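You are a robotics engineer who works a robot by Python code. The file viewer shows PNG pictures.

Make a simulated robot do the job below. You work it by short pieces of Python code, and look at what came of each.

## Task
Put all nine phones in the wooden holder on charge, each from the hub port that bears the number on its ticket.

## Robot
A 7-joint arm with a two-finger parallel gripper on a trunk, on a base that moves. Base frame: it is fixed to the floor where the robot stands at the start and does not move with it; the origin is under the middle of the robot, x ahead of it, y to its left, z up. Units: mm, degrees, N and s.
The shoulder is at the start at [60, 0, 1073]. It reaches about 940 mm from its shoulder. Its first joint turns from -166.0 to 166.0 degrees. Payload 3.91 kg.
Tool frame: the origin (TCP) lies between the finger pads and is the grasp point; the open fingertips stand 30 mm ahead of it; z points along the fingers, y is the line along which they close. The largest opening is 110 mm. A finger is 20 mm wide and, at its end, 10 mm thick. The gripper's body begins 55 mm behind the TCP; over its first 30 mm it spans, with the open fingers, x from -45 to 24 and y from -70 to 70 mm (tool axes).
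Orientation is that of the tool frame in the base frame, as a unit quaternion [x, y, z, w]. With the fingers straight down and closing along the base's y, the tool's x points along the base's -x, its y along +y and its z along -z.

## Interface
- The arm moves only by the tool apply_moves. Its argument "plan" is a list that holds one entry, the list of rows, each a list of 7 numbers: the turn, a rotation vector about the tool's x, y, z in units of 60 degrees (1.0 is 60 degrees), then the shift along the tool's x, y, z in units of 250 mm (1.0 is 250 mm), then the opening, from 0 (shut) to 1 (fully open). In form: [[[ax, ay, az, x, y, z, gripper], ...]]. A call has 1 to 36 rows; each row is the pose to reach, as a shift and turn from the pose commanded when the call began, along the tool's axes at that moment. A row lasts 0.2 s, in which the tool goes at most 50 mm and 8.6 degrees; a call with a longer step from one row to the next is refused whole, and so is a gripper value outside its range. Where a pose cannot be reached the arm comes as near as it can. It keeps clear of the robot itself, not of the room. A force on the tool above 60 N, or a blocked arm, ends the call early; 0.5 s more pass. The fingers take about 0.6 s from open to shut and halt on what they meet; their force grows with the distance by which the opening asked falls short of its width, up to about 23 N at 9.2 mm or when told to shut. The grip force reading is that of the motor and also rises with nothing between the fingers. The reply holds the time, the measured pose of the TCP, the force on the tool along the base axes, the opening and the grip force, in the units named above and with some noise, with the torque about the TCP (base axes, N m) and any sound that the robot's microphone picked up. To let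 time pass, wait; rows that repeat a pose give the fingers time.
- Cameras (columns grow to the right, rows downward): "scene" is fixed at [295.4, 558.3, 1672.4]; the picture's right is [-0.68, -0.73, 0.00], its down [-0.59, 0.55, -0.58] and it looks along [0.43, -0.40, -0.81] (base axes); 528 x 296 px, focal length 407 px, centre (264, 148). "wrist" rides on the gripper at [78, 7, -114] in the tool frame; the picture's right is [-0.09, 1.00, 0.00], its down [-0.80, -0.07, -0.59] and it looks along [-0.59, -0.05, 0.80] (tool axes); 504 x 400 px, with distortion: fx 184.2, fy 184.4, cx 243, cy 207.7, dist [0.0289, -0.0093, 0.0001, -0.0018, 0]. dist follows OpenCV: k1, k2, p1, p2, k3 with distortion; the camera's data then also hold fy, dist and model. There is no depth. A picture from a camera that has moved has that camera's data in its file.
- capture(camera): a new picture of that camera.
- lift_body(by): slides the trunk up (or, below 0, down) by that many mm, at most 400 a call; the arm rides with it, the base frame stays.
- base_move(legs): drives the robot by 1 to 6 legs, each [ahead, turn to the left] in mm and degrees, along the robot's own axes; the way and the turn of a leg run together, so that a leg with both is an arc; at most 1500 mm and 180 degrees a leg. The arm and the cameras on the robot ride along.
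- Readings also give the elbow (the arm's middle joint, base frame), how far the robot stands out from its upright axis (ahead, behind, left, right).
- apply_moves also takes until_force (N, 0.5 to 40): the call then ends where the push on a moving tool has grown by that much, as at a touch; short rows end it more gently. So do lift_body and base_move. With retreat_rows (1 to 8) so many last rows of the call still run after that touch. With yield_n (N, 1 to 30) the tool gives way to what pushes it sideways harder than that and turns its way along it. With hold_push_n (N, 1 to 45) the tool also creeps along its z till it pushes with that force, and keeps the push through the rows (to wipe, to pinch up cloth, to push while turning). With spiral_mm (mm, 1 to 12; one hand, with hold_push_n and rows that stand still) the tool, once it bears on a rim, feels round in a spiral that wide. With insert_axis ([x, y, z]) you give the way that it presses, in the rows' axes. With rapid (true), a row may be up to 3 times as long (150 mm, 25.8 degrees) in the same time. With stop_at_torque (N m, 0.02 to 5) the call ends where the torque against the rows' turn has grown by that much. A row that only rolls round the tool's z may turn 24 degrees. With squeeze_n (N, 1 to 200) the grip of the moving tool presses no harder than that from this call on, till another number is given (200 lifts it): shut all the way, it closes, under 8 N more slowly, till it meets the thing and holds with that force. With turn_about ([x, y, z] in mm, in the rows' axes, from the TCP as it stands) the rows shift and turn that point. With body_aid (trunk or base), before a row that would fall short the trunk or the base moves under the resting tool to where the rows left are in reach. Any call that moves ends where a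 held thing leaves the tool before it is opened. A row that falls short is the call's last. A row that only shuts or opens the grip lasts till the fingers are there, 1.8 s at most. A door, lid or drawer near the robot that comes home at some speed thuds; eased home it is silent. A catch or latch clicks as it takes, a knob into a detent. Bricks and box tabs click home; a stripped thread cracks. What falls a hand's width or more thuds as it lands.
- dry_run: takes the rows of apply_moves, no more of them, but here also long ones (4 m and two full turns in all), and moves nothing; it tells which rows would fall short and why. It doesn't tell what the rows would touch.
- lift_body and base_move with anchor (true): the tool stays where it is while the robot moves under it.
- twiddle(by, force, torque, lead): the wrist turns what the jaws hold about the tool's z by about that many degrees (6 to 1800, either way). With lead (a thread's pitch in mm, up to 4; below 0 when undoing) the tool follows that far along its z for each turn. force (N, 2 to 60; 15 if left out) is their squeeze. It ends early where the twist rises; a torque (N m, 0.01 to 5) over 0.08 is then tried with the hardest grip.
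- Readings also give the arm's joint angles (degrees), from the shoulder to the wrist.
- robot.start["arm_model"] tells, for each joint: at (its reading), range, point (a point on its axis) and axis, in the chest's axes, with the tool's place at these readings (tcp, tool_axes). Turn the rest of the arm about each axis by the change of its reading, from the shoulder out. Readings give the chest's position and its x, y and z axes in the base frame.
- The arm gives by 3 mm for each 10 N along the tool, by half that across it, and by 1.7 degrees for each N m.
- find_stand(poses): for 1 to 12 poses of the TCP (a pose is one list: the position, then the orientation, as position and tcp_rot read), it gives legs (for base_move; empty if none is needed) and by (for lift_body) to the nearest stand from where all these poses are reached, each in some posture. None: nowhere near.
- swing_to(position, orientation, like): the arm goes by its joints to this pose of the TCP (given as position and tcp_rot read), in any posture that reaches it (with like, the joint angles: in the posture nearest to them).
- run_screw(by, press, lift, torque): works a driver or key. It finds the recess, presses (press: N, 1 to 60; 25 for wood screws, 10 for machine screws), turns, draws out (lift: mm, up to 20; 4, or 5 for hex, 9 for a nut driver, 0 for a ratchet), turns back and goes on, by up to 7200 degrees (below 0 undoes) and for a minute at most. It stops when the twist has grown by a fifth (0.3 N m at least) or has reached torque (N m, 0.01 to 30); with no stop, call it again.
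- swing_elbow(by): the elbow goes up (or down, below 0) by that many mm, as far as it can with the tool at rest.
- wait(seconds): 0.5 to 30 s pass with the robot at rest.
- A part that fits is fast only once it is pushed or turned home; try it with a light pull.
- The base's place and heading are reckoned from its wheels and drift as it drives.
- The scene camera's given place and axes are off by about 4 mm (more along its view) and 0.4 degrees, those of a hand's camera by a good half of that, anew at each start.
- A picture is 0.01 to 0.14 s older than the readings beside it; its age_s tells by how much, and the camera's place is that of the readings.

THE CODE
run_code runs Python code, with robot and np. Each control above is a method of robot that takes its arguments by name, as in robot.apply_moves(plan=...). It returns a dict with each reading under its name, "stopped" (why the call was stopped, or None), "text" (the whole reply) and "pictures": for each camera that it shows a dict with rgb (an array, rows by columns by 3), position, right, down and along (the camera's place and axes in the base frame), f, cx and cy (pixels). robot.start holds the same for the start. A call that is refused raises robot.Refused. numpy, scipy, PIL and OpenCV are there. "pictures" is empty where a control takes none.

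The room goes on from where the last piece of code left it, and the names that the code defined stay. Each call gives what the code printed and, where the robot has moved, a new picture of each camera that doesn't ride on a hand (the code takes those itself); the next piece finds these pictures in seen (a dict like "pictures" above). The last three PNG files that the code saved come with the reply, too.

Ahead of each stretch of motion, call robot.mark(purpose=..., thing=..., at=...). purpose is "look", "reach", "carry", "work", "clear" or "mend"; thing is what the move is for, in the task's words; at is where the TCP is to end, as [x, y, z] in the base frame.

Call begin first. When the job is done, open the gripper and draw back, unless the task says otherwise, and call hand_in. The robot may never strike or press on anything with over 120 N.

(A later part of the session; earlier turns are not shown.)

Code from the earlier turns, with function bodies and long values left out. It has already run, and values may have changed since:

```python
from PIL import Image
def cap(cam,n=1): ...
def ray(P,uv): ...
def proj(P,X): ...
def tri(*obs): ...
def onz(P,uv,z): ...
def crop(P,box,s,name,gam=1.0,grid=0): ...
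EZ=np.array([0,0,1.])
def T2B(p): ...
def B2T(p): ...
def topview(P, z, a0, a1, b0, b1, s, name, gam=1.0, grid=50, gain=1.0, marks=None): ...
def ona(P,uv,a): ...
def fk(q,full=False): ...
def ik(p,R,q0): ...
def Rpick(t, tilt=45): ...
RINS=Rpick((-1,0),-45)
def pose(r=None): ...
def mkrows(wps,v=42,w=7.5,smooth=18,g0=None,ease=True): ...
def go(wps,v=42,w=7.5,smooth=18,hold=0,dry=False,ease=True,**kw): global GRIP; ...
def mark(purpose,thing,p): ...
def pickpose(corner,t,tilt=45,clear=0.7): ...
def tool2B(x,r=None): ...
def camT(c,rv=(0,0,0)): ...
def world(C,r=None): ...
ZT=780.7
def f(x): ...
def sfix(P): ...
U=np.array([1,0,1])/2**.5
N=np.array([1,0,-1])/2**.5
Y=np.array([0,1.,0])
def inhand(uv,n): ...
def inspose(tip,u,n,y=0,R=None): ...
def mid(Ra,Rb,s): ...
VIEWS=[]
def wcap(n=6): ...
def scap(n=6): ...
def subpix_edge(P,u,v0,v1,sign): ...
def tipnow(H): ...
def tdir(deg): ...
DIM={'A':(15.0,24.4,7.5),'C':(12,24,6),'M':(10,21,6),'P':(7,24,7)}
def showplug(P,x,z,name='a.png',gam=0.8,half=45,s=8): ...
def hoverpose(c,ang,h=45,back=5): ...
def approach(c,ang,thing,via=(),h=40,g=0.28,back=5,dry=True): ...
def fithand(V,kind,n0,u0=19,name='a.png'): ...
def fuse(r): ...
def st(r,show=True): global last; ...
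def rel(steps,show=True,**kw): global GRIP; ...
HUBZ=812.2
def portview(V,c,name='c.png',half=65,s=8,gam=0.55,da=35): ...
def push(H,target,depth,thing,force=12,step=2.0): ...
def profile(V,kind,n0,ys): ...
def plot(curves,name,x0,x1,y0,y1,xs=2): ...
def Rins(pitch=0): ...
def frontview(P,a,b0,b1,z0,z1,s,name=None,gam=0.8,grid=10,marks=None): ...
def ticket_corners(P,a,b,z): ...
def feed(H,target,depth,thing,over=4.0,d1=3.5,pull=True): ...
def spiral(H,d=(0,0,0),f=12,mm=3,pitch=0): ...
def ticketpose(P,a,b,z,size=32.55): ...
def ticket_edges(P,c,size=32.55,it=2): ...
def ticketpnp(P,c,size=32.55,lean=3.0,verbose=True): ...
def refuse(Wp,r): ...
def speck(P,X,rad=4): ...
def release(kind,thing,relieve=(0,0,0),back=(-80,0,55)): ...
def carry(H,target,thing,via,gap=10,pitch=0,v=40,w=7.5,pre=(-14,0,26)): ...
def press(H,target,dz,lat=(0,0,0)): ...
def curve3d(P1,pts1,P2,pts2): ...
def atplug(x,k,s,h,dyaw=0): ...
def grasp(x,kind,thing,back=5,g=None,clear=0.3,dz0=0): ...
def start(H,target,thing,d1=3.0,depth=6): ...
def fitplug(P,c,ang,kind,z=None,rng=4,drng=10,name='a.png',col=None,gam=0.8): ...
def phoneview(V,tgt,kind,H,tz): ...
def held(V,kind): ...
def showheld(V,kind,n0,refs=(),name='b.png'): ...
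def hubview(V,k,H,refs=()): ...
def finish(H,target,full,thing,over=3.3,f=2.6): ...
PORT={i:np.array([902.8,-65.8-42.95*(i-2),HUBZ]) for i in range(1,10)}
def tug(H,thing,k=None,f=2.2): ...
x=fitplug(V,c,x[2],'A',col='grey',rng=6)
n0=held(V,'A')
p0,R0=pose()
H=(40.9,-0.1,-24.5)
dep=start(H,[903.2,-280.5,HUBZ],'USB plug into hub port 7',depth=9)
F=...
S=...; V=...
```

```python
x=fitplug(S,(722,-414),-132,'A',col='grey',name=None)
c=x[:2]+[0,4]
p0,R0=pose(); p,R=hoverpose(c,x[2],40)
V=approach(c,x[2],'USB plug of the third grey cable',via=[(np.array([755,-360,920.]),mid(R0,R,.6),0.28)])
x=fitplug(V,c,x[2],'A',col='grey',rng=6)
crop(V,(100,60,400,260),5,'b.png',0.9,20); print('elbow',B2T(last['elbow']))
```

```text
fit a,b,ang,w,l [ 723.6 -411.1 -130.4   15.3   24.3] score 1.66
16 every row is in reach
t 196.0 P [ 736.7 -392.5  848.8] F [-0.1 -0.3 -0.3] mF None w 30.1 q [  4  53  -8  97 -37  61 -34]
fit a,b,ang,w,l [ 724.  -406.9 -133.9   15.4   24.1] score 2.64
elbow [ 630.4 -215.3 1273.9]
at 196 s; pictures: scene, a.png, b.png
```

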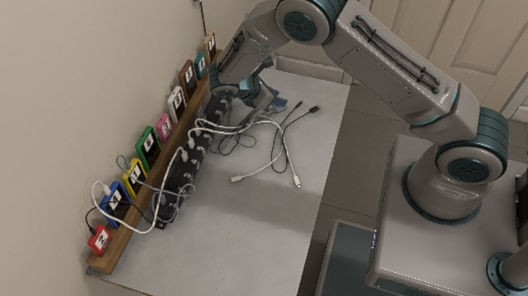

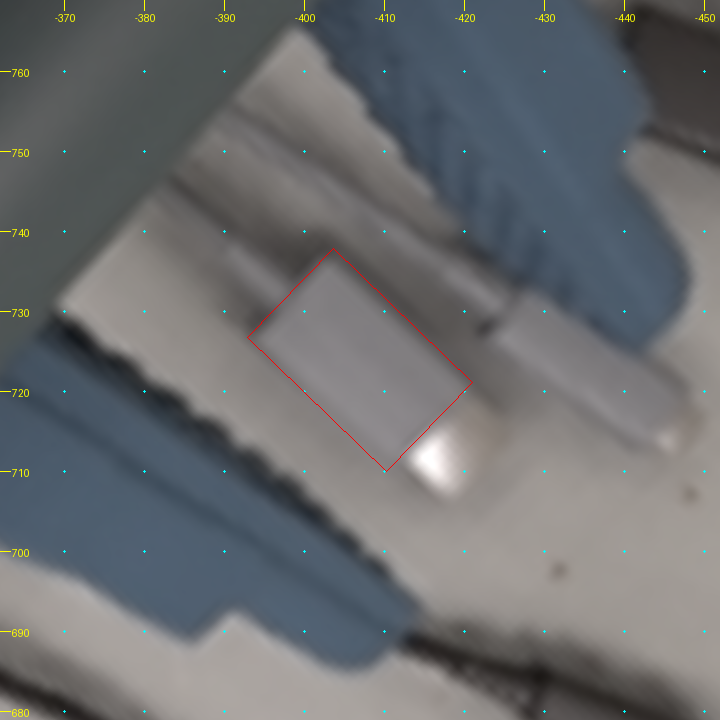

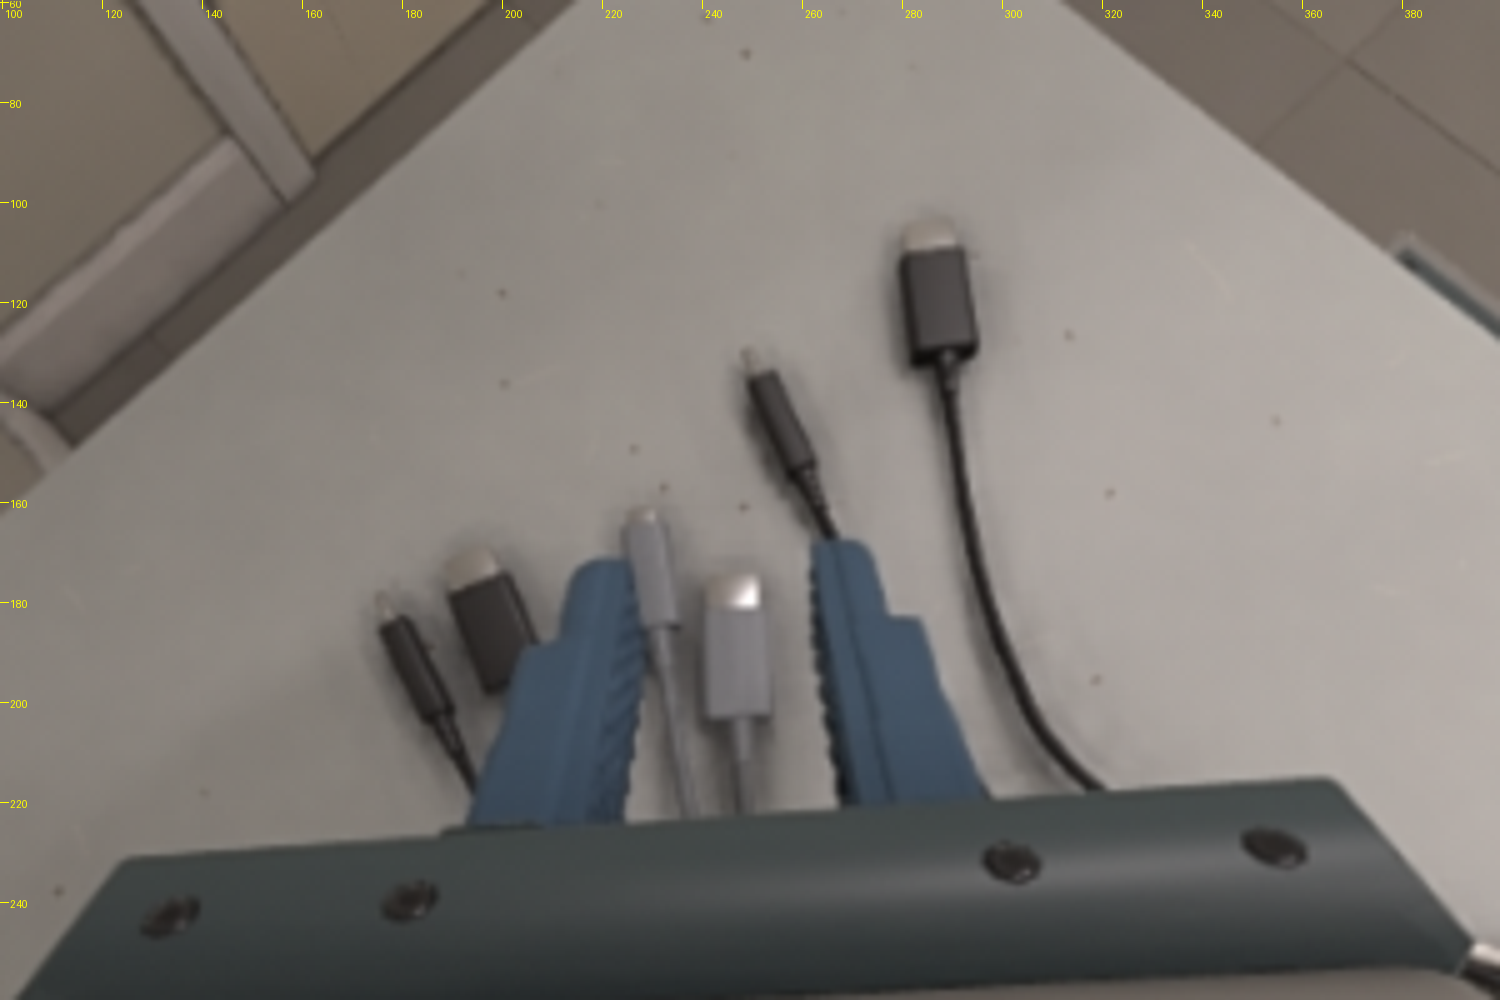

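```python
import inspect
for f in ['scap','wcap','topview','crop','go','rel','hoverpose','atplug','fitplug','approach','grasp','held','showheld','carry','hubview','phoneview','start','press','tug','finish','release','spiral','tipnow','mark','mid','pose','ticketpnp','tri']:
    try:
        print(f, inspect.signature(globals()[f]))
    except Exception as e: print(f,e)
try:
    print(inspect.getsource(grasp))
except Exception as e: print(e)
print(pose())
S=scap('s')
V=wcap('w')
topview(V,ZT+4,660,820,-500,-340,6,'tv',grid=10)
```

```text
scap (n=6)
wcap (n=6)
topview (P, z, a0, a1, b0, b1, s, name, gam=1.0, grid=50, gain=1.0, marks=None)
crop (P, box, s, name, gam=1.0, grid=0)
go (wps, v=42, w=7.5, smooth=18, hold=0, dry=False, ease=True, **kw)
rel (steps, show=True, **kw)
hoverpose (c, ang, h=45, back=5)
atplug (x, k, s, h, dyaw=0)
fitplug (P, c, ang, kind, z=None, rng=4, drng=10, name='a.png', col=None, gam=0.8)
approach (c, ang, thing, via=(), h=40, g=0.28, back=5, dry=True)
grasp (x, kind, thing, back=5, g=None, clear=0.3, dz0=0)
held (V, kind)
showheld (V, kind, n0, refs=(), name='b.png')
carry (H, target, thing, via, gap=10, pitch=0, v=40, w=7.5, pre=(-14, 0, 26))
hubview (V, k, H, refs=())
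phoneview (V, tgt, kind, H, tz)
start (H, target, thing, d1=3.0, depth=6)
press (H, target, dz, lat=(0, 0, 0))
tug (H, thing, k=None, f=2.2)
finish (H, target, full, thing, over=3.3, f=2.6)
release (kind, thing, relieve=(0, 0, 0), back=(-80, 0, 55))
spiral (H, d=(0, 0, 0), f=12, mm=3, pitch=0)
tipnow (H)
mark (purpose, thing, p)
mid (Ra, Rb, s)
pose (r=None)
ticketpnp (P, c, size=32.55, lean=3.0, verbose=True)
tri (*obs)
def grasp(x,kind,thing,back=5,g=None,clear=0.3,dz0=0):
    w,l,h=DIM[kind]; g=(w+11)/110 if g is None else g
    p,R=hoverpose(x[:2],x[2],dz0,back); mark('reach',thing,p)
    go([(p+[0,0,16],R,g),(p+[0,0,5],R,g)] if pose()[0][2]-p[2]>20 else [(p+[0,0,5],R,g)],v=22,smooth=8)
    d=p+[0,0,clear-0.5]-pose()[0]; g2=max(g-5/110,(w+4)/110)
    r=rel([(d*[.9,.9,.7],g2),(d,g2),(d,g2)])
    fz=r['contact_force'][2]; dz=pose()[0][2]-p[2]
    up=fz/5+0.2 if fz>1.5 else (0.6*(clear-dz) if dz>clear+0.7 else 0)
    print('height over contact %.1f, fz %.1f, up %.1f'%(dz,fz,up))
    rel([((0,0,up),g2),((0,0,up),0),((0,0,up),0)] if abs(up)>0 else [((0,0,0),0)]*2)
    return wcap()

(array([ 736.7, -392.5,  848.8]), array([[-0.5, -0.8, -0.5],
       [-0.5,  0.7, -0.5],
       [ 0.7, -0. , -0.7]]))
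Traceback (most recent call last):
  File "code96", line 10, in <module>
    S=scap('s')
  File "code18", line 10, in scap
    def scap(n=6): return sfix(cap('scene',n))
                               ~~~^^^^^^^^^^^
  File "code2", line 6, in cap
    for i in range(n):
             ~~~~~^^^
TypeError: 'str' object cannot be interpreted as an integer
at 196 s; pictures: none, as the robot has not moved
```

```python
print(DIM)
S=scap()
V=wcap()
topview(V,ZT+4,660,820,-500,-340,6,'tv.png',grid=10)
```

```text
{'A': (15.0, 24.4, 7.5), 'C': (12, 25, 6.5), 'M': (9.5, 24.5, 6.5), 'P': (7.5, 24.4, 7.5)}
at 196 s; pictures: tv.png
```

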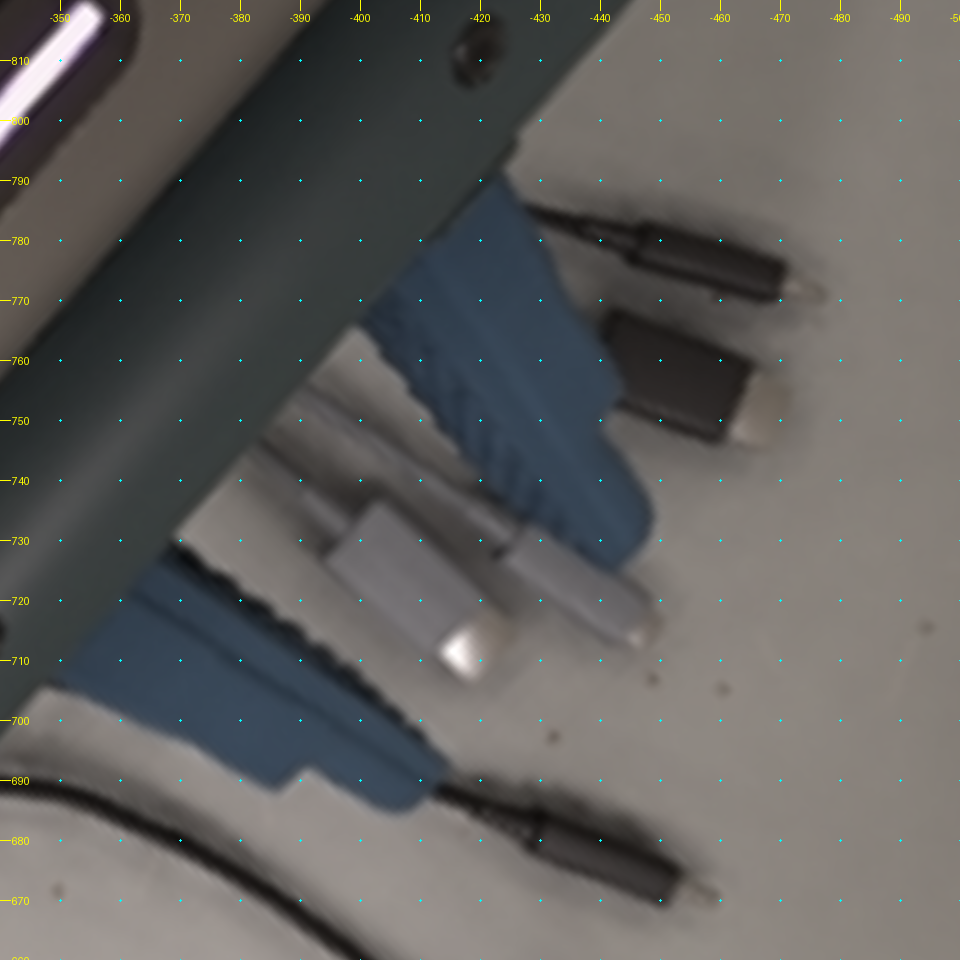

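```python
topview(S,ZT+3,540,1000,-580,160,1.9,'sv.png',grid=50)
crop(V,(0,0,504,400),2.5,'w.png',0.8)
print(U,Y,N, RINS)
```

```text
[0.7 0.  0.7] [0. 1. 0.] [ 0.7  0.  -0.7] [[-0.7  0.   0.7]
 [ 0.   1.  -0. ]
 [-0.7  0.  -0.7]]
at 196 s; pictures: sv.png, w.png
```

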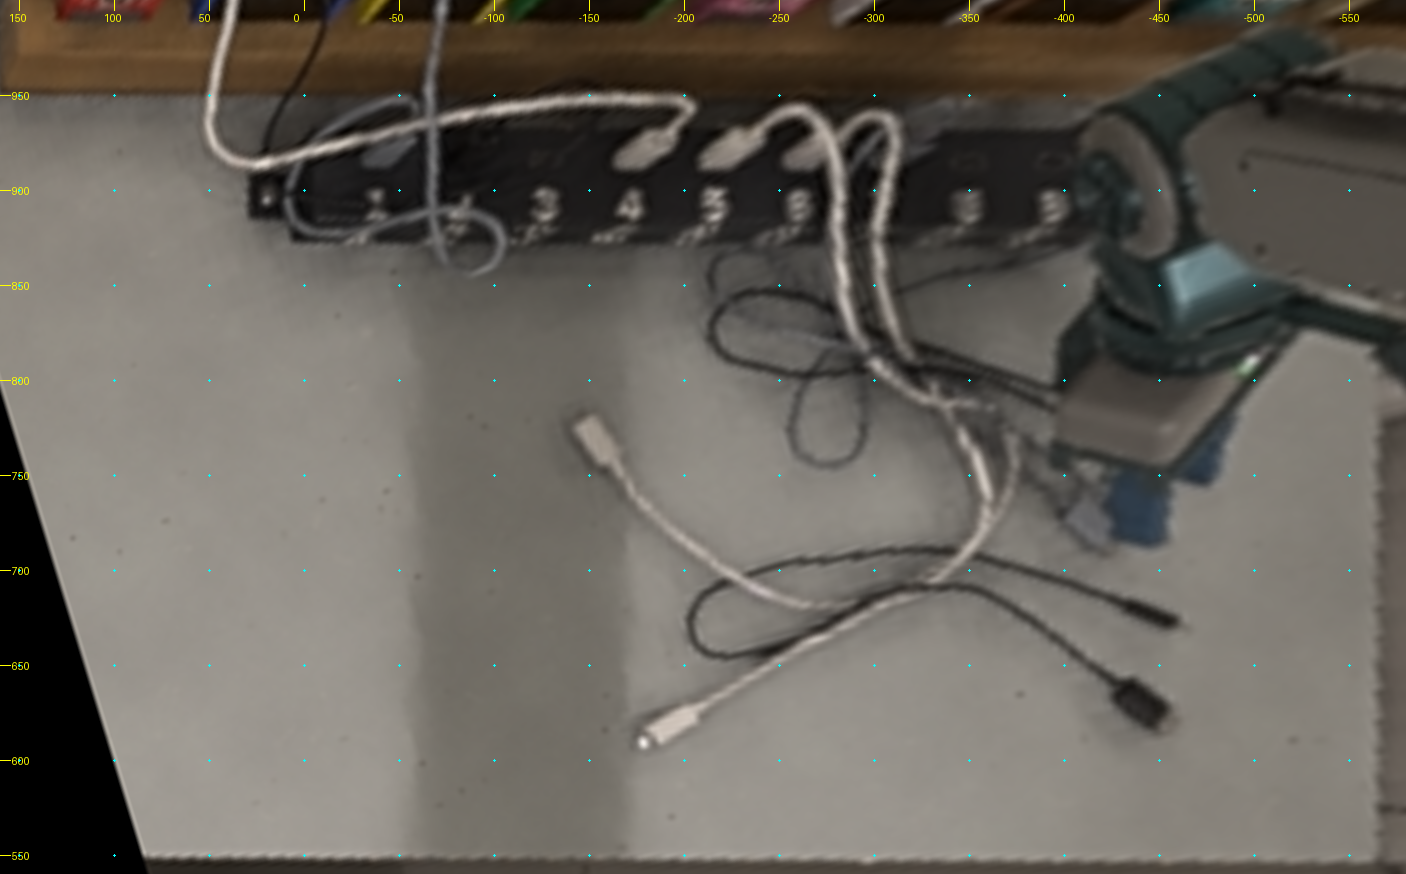

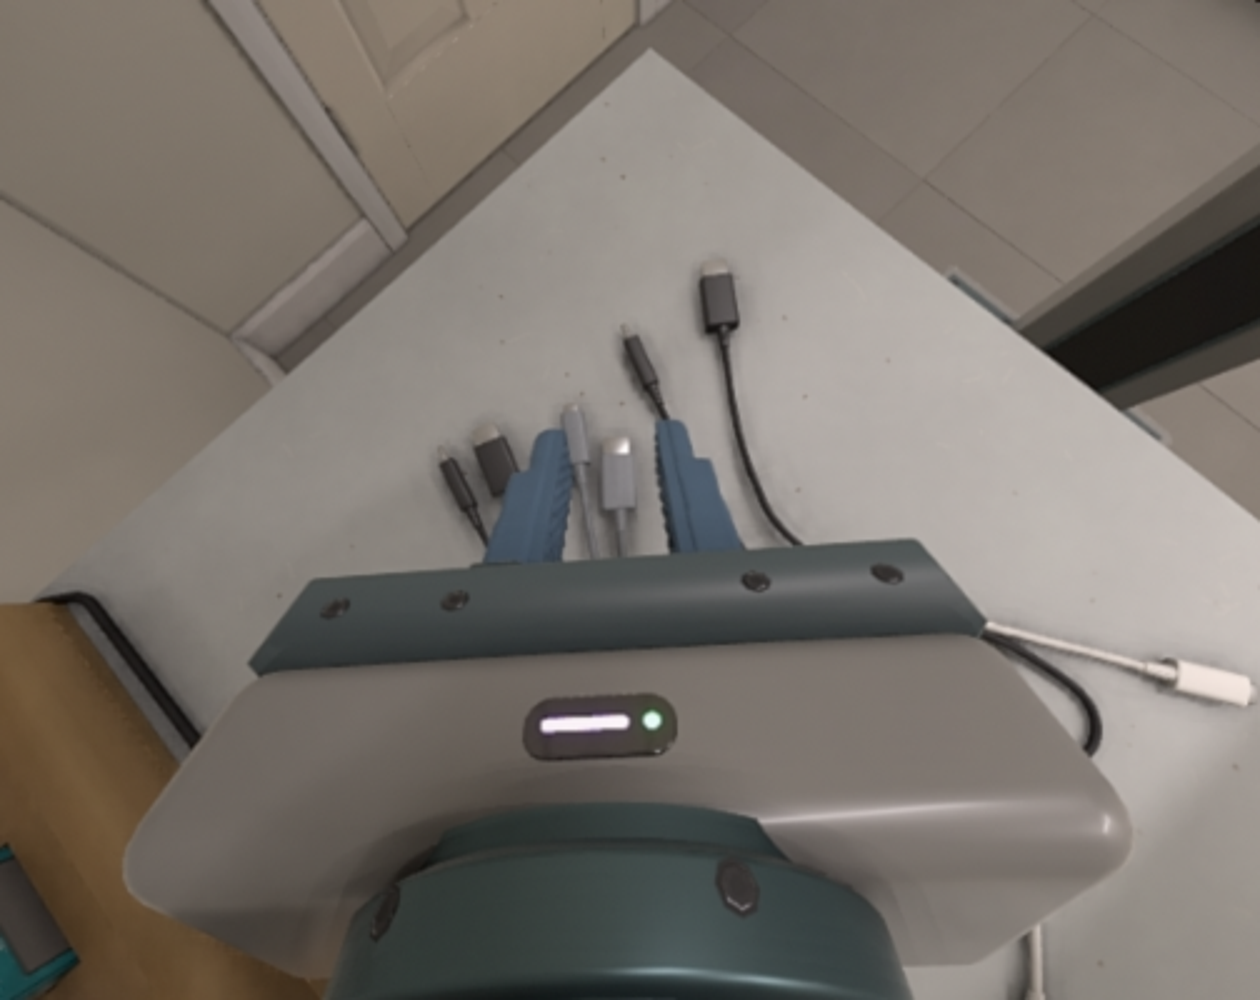

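```python
g=22/110
wp=[(*atplug(x,-5.8,0,16),g),(*atplug(x,-5.8,0,5.0),g),(*atplug(x,-5.8,-2,4.6),g),(*atplug(x,-5.8,-12,4.6),g)]
mark('reach','USB plug of the grey cable for port 8',atplug(x,-5.8,-12,0)[0])
go(wp,v=12,smooth=5)
V=wcap()
topview(V,ZT+4,670,790,-470,-350,8,'tv.png',grid=10)
crop(V,(195,130,295,225),10,'w.png',0.7)
print(pose()[0][2]-atplug(x,-5.8,-12,0)[0][2])
```

```text
t 197.5 P [ 728.6 -384.9  815.2] F [0.1 0.3 0.3] mF None w 22.0 q [  4  57  -8  96 -35  60 -30]
6.248171480807855
at 198 s; pictures: scene, tv.png, w.png
```

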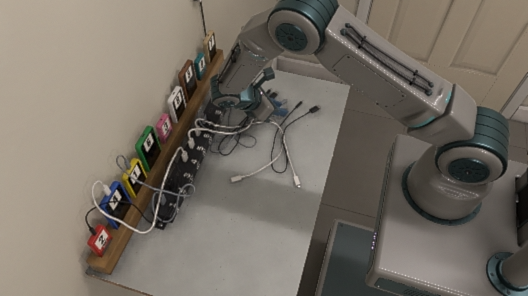

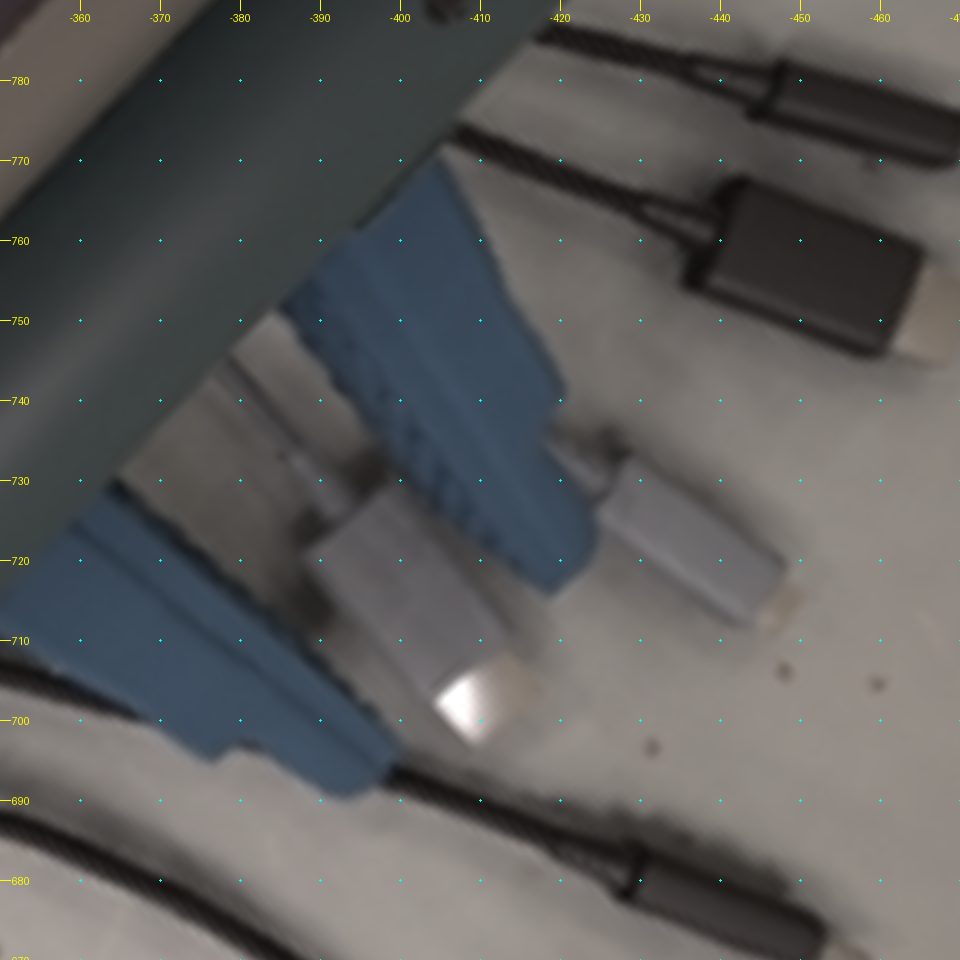

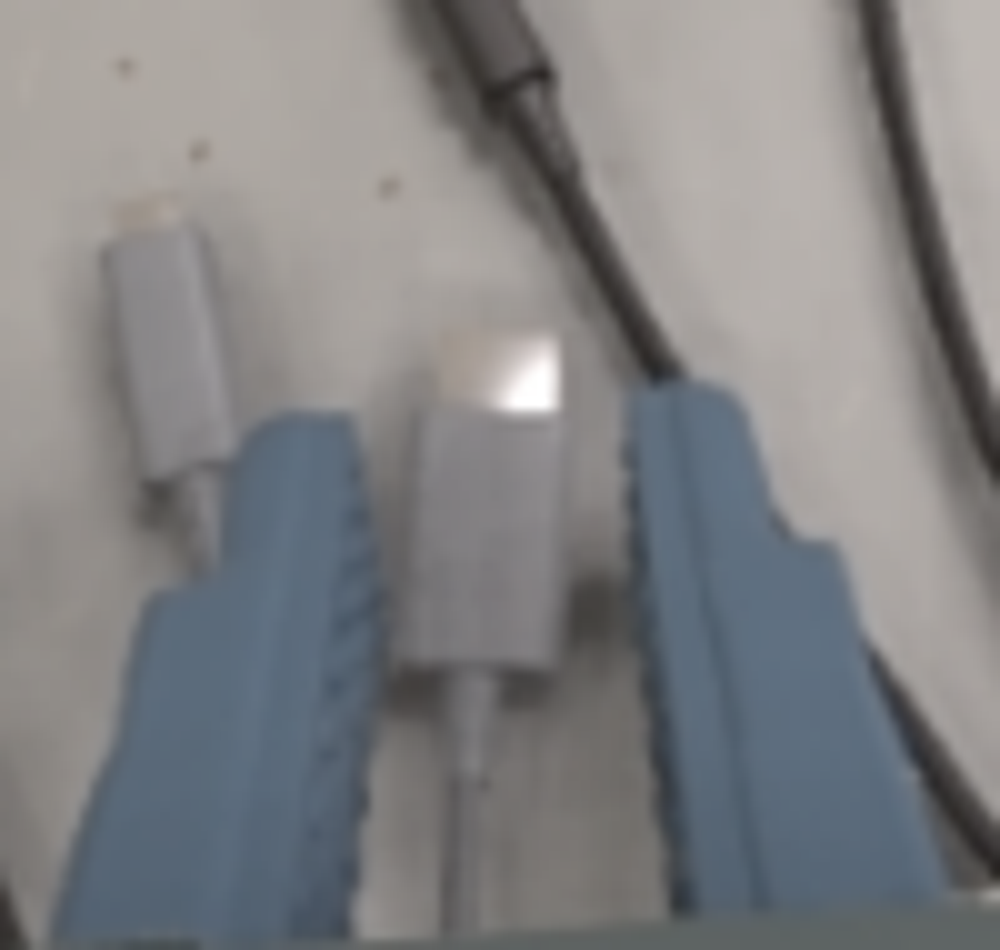

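```python
x0=x.copy()
x=fitplug(V,(716.5,-401),-138,'A',col='grey',name='a.png')
t=tdir(x[2]);sd=np.cross(EZ,t)
for q in [(738,-412),(755,-392),(731,-426),(705,-370),(697,-392)]:
    d=np.array([q[0]-x[0],q[1]-x[1],0]); print(q,d@t,d@sd)
print(hoverpose(x[:2],x[2],0,5.8)[0],pose()[0])
```

```text
fit a,b,ang,w,l [ 715.2 -400.3 -136.8   14.4   24.9] score 2.46
(738, -412) -8.583760563698878 24.137375950620395
(755, -392) -34.66464505397928 21.173010216664604
(731, -426) 6.098046504072115 29.563658400396655
(705, -370) -13.233293588855586 -29.07335457103263
(697, -392) 7.649457063299671 -18.494568005461453
[ 729.8 -386.6  809. ] [ 728.6 -384.9  815.2]
at 198 s; pictures: a.png
```

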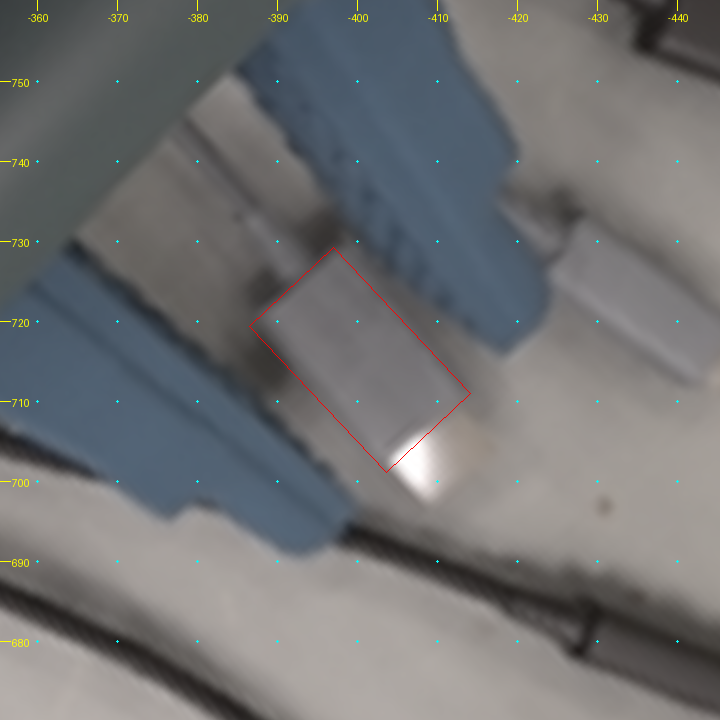

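```python
V=grasp(x,'A','USB plug of the grey cable for port 8',back=5.8,g=21/110)
n0=held(V,'A'); showheld(V,'A',n0)
crop(V,(195,130,295,225),8,'w.png',0.7)
print(PORT[8])
```

```text
t 198.4 P [ 729.9 -386.9  813.3] F [ 0.2 -0.1 -0.4] mF None w 21.2 q [  5  58  -7  94 -33  62 -30]
t 199.1 P [ 730.1 -386.6  808.6] F [-0.2 -0.2  1.3] mF None w 18.7 q [  5  58  -7  94 -33  62 -30]
height over contact -0.4, fz 1.3, up 0.0
t 199.7 P [ 730.  -386.5  808.9] F [ 0.3 -1.3  1.7] mF [-0.2  0.1  1.2] w 15.1 q [  5  58  -7  94 -33  62 -30]
n flat -24.49
[ 902.8 -323.5  812.2]
at 200 s; pictures: scene, b.png, w.png
```

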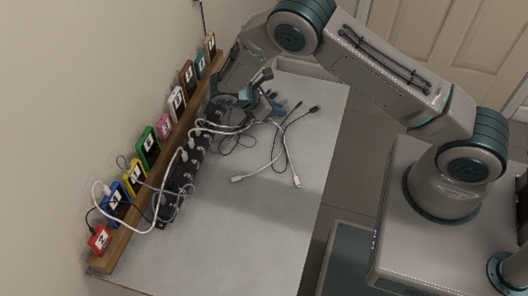

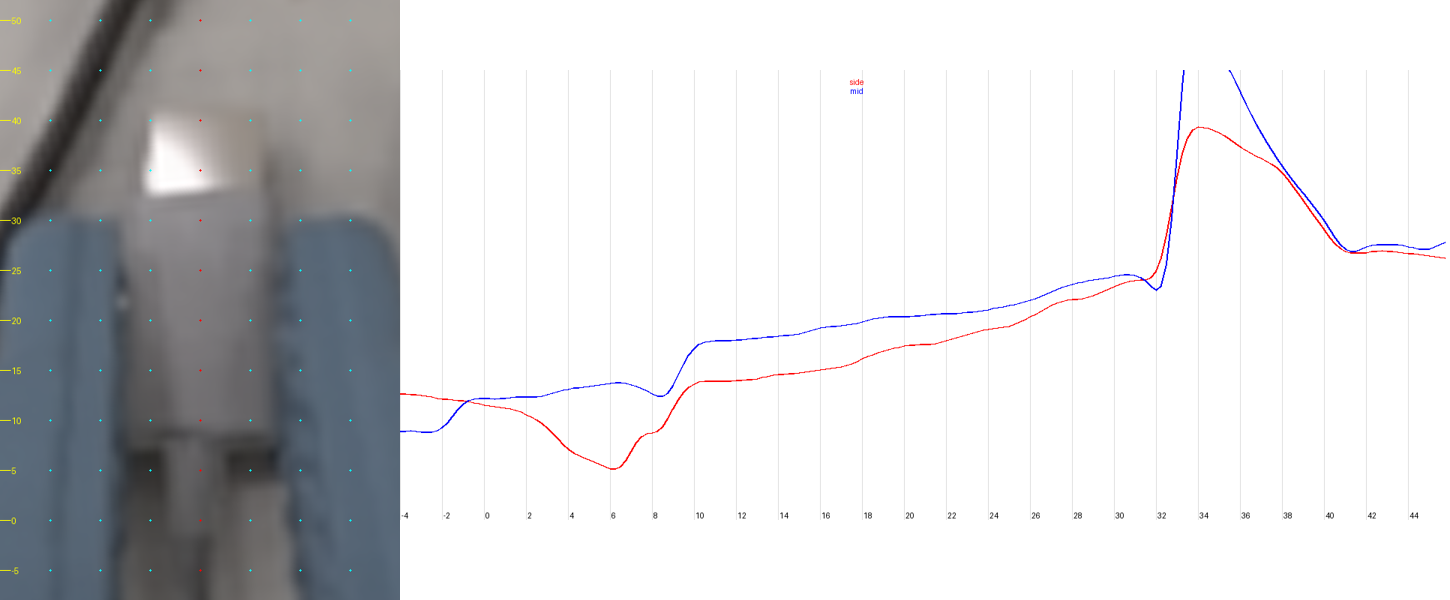

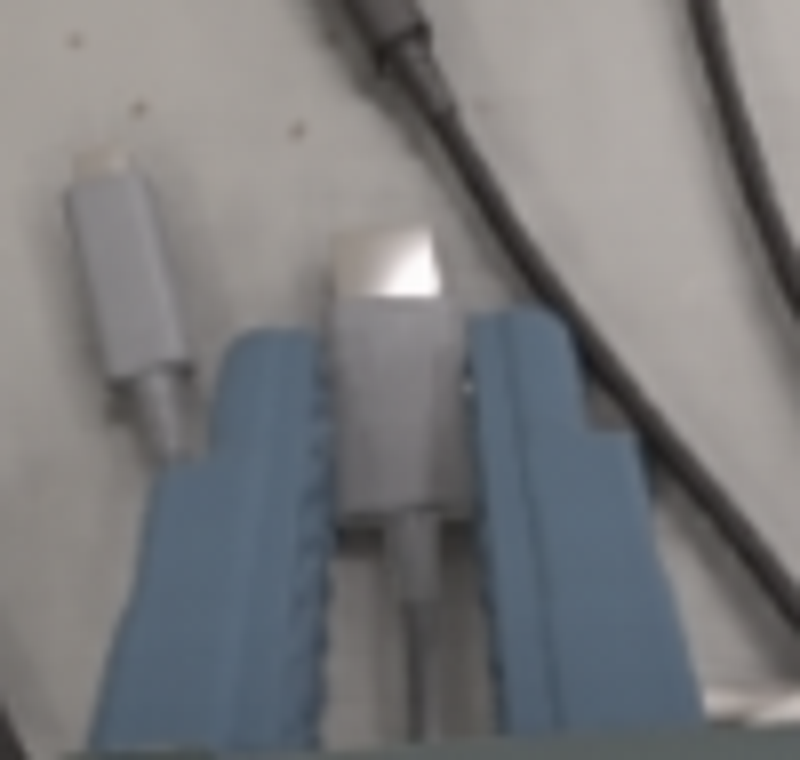

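```python
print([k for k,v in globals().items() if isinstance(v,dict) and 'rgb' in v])
print(len(VIEWS))
for i,Q in enumerate(VIEWS[-30:]):
    print(len(VIEWS)-30+i,[k for k in Q.keys()] if i==0 else '', np.round(B2T(Q['position']),0))
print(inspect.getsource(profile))
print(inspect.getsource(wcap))
```

```text
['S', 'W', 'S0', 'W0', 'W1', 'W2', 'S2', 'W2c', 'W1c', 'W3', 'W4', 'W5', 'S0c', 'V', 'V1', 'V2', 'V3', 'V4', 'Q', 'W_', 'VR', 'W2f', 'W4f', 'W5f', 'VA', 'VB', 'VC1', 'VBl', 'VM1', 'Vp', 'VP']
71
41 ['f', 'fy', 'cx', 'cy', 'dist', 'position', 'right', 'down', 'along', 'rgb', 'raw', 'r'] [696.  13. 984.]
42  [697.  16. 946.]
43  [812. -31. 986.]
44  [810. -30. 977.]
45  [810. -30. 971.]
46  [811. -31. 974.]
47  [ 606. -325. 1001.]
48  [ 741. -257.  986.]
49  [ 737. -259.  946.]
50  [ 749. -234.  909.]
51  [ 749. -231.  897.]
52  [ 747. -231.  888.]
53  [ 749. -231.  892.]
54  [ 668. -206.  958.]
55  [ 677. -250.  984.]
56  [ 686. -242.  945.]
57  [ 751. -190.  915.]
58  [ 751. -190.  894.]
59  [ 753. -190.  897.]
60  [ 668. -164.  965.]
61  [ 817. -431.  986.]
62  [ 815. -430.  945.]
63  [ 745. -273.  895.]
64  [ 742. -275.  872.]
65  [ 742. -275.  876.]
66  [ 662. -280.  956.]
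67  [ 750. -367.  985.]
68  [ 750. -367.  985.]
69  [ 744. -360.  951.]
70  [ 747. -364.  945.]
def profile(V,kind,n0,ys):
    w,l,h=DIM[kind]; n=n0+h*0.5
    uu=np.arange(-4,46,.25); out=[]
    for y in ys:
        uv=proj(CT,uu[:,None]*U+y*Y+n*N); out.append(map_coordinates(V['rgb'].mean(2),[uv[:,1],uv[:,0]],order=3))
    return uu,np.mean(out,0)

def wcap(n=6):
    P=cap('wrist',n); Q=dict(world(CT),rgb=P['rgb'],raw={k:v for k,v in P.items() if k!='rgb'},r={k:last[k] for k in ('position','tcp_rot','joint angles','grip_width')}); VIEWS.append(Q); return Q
at 200 s; pictures: none, as the robot has not moved
```

```python
I=Image.new('RGB',(480*4,720),'white')
for j,i in enumerate([49,56,62,70]):
    I.paste(fithand(VIEWS[i],'A',-24.5,name=None),(480*j,0)); print(i,VIEWS[i]['r']['grip_width'])
I.save('a.png')
```

```text
49 15.1
56 15.2
62 14.8
70 15.1
at 200 s; pictures: a.png
```

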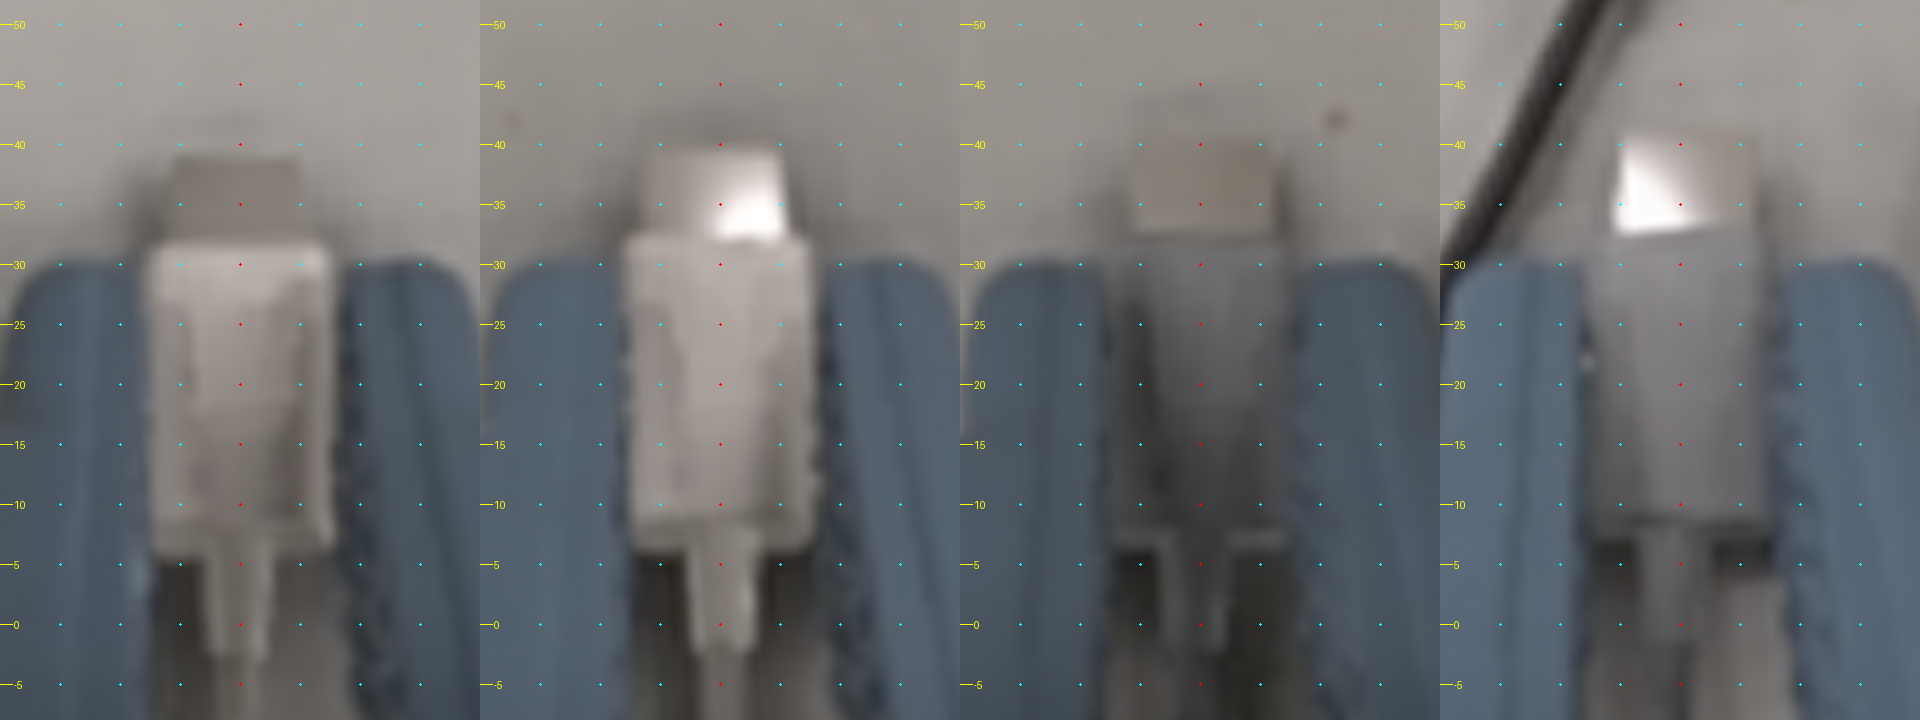

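```python
pitch=3; H=(40.5,0,n0-8.8*np.sin(np.radians(pitch))); p0=pose()[0]
Vh=V
V=carry(H,PORT[8],'USB plug of the grey cable to port 8',[(p0+[4,0,45],0.04),((790,-375,890),0.6),((858,-352,885),1.0)],pitch=pitch,pre=(-4,-10,12))
hubview(V,8,H,[Vh]); crop(V,(0,0,504,400),2.5,'w.png',0.8)
```

```text
16 every row is in reach
t 203.3 P [ 880.  -323.3  864. ] F [-0.7 -1.   0.9] mF None w 15.0 q [ 37  46  25 114   0 -17 -26]
tip [ 903.1 -323.2  822.4]
at 203 s; pictures: scene, b.png, w.png
```

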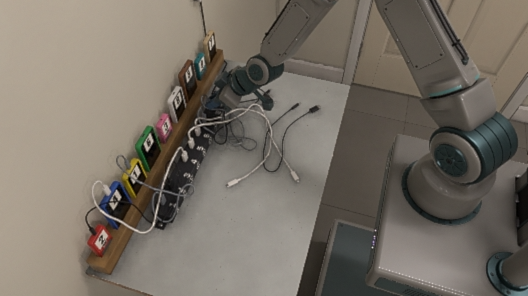

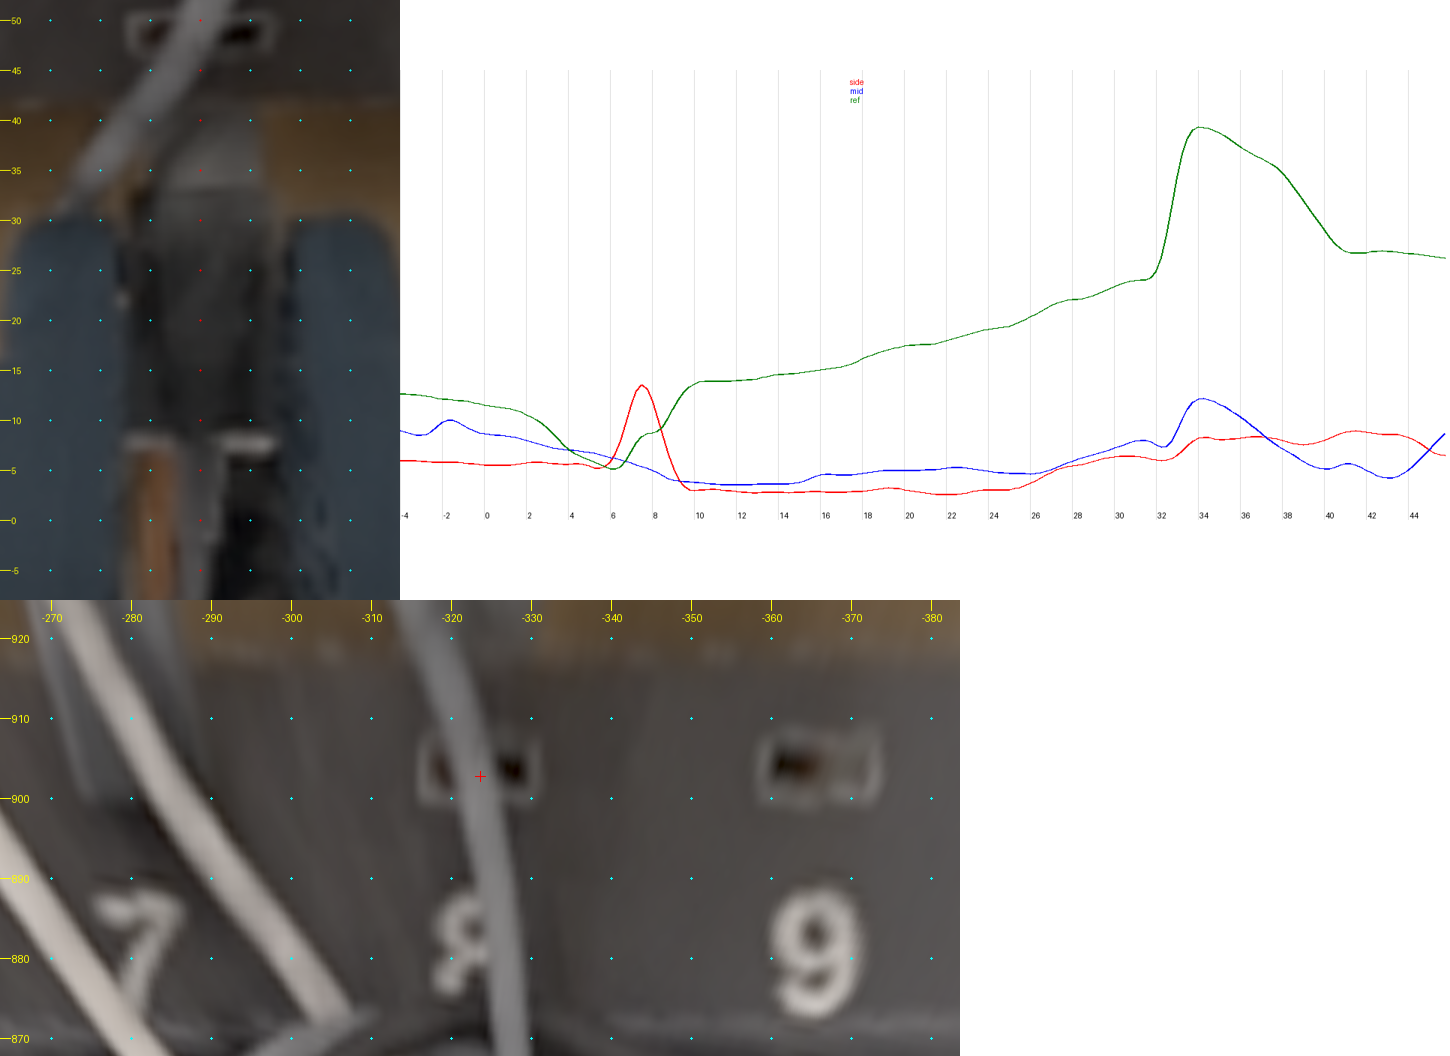

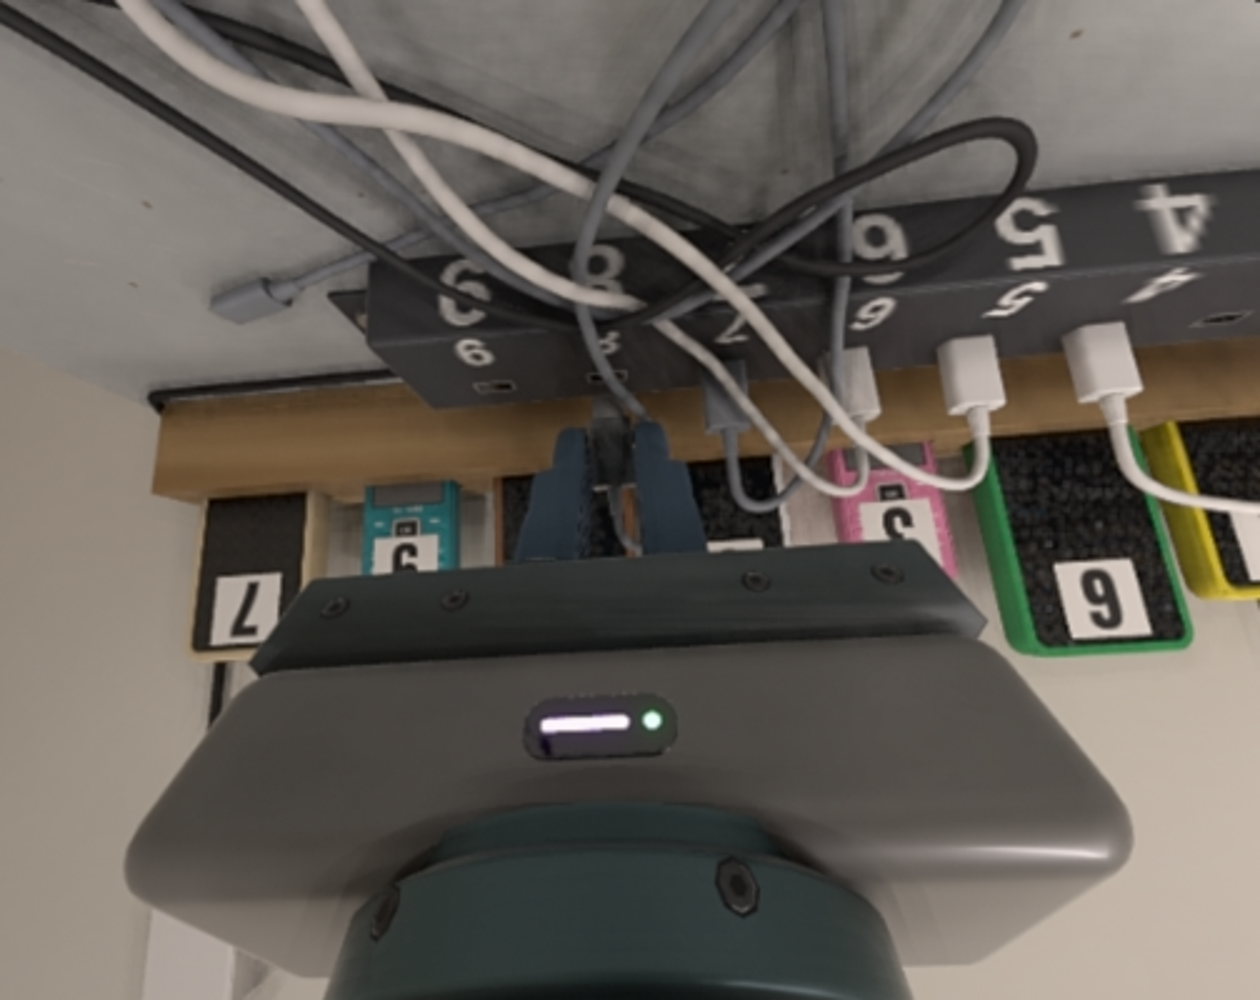

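```python
H=(40.5,-0.4,n0-8.8*np.sin(np.radians(4)))
dep=start(H,[902.8,-323.5,HUBZ],'USB plug into port 8',depth=9)
if dep>0.4: F=finish(H,PORT[8],8.8,'USB plug in port 8',f=2.4); print(F)
else:
    V=wcap(); crop(V,(205,135,285,205),10,'a.png',0.7,5)
```

```text
t 204.8 P [ 878.9 -323.   852.8] F [0.9 1.4 3.3] mF [0.7 0.4 4.4] w 15.0 q [ 38  48  25 114  -1 -18 -26]
start: tip [ 902.3 -323.3  811.4] depth 0.8
t 206.3 P [ 878.8 -323.6  846. ] F [-2.8  0.5 14.5] mF [-2.1  0.6 14.4] w 15.0 q [ 38  49  25 114  -2 -20 -27]
    ['heard: snap']
pressed: tip [ 902.7 -324.   804.7] depth 7.5
t 207.2 P [ 879.  -323.3  846.3] F [0.  0.1 1. ] mF [0.4 0.2 0.6] w 15.0 q [ 37  49  24 114  -1 -18 -26]
t 207.9 P [ 878.9 -323.7  846.6] F [-0.3 -0.4 -4.7] mF [ 0.1 -0.5 -4.1] w 15.0 q [ 37  49  24 113  -1 -18 -26]
pull: rose 0.1
picture change 4.0
None
at 208 s; pictures: scene, a.png
```

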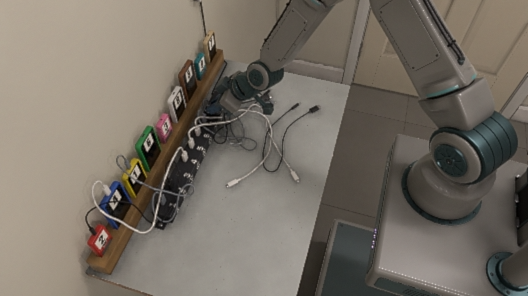

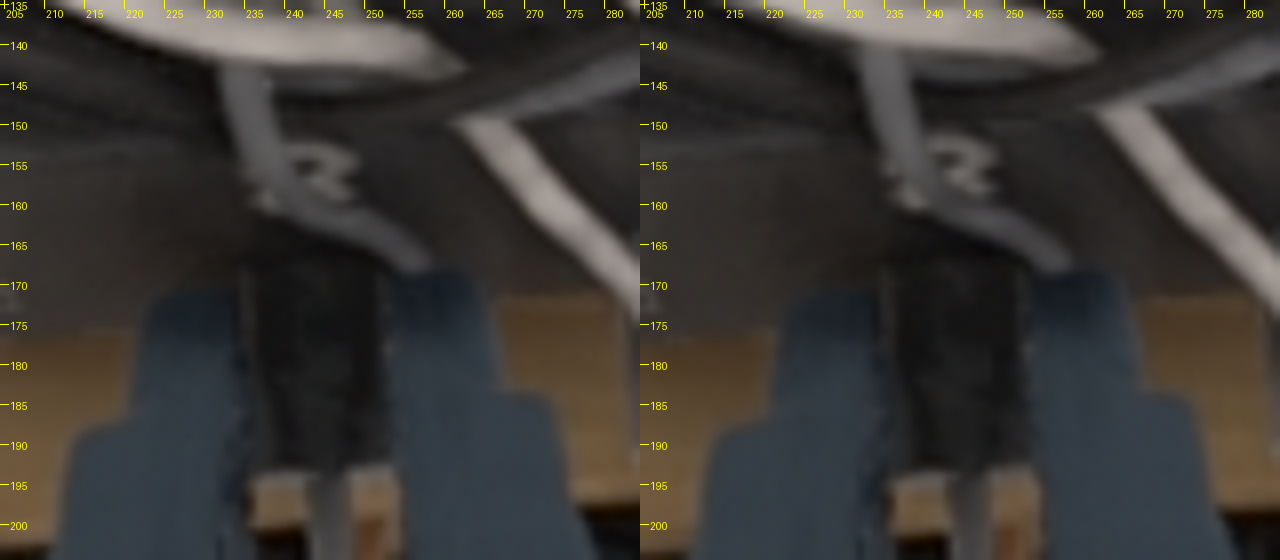

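```python
F=B2T(last['mean force'])
S=scap(); V=VIEWS[-1]
topview(S,ZT+3,540,1000,-580,-60,2.6,'sv.png',grid=50,gam=0.8)
crop(V,(0,0,504,400),2.5,'w.png',0.7)
```

```text
at 208 s; pictures: sv.png, w.png
```

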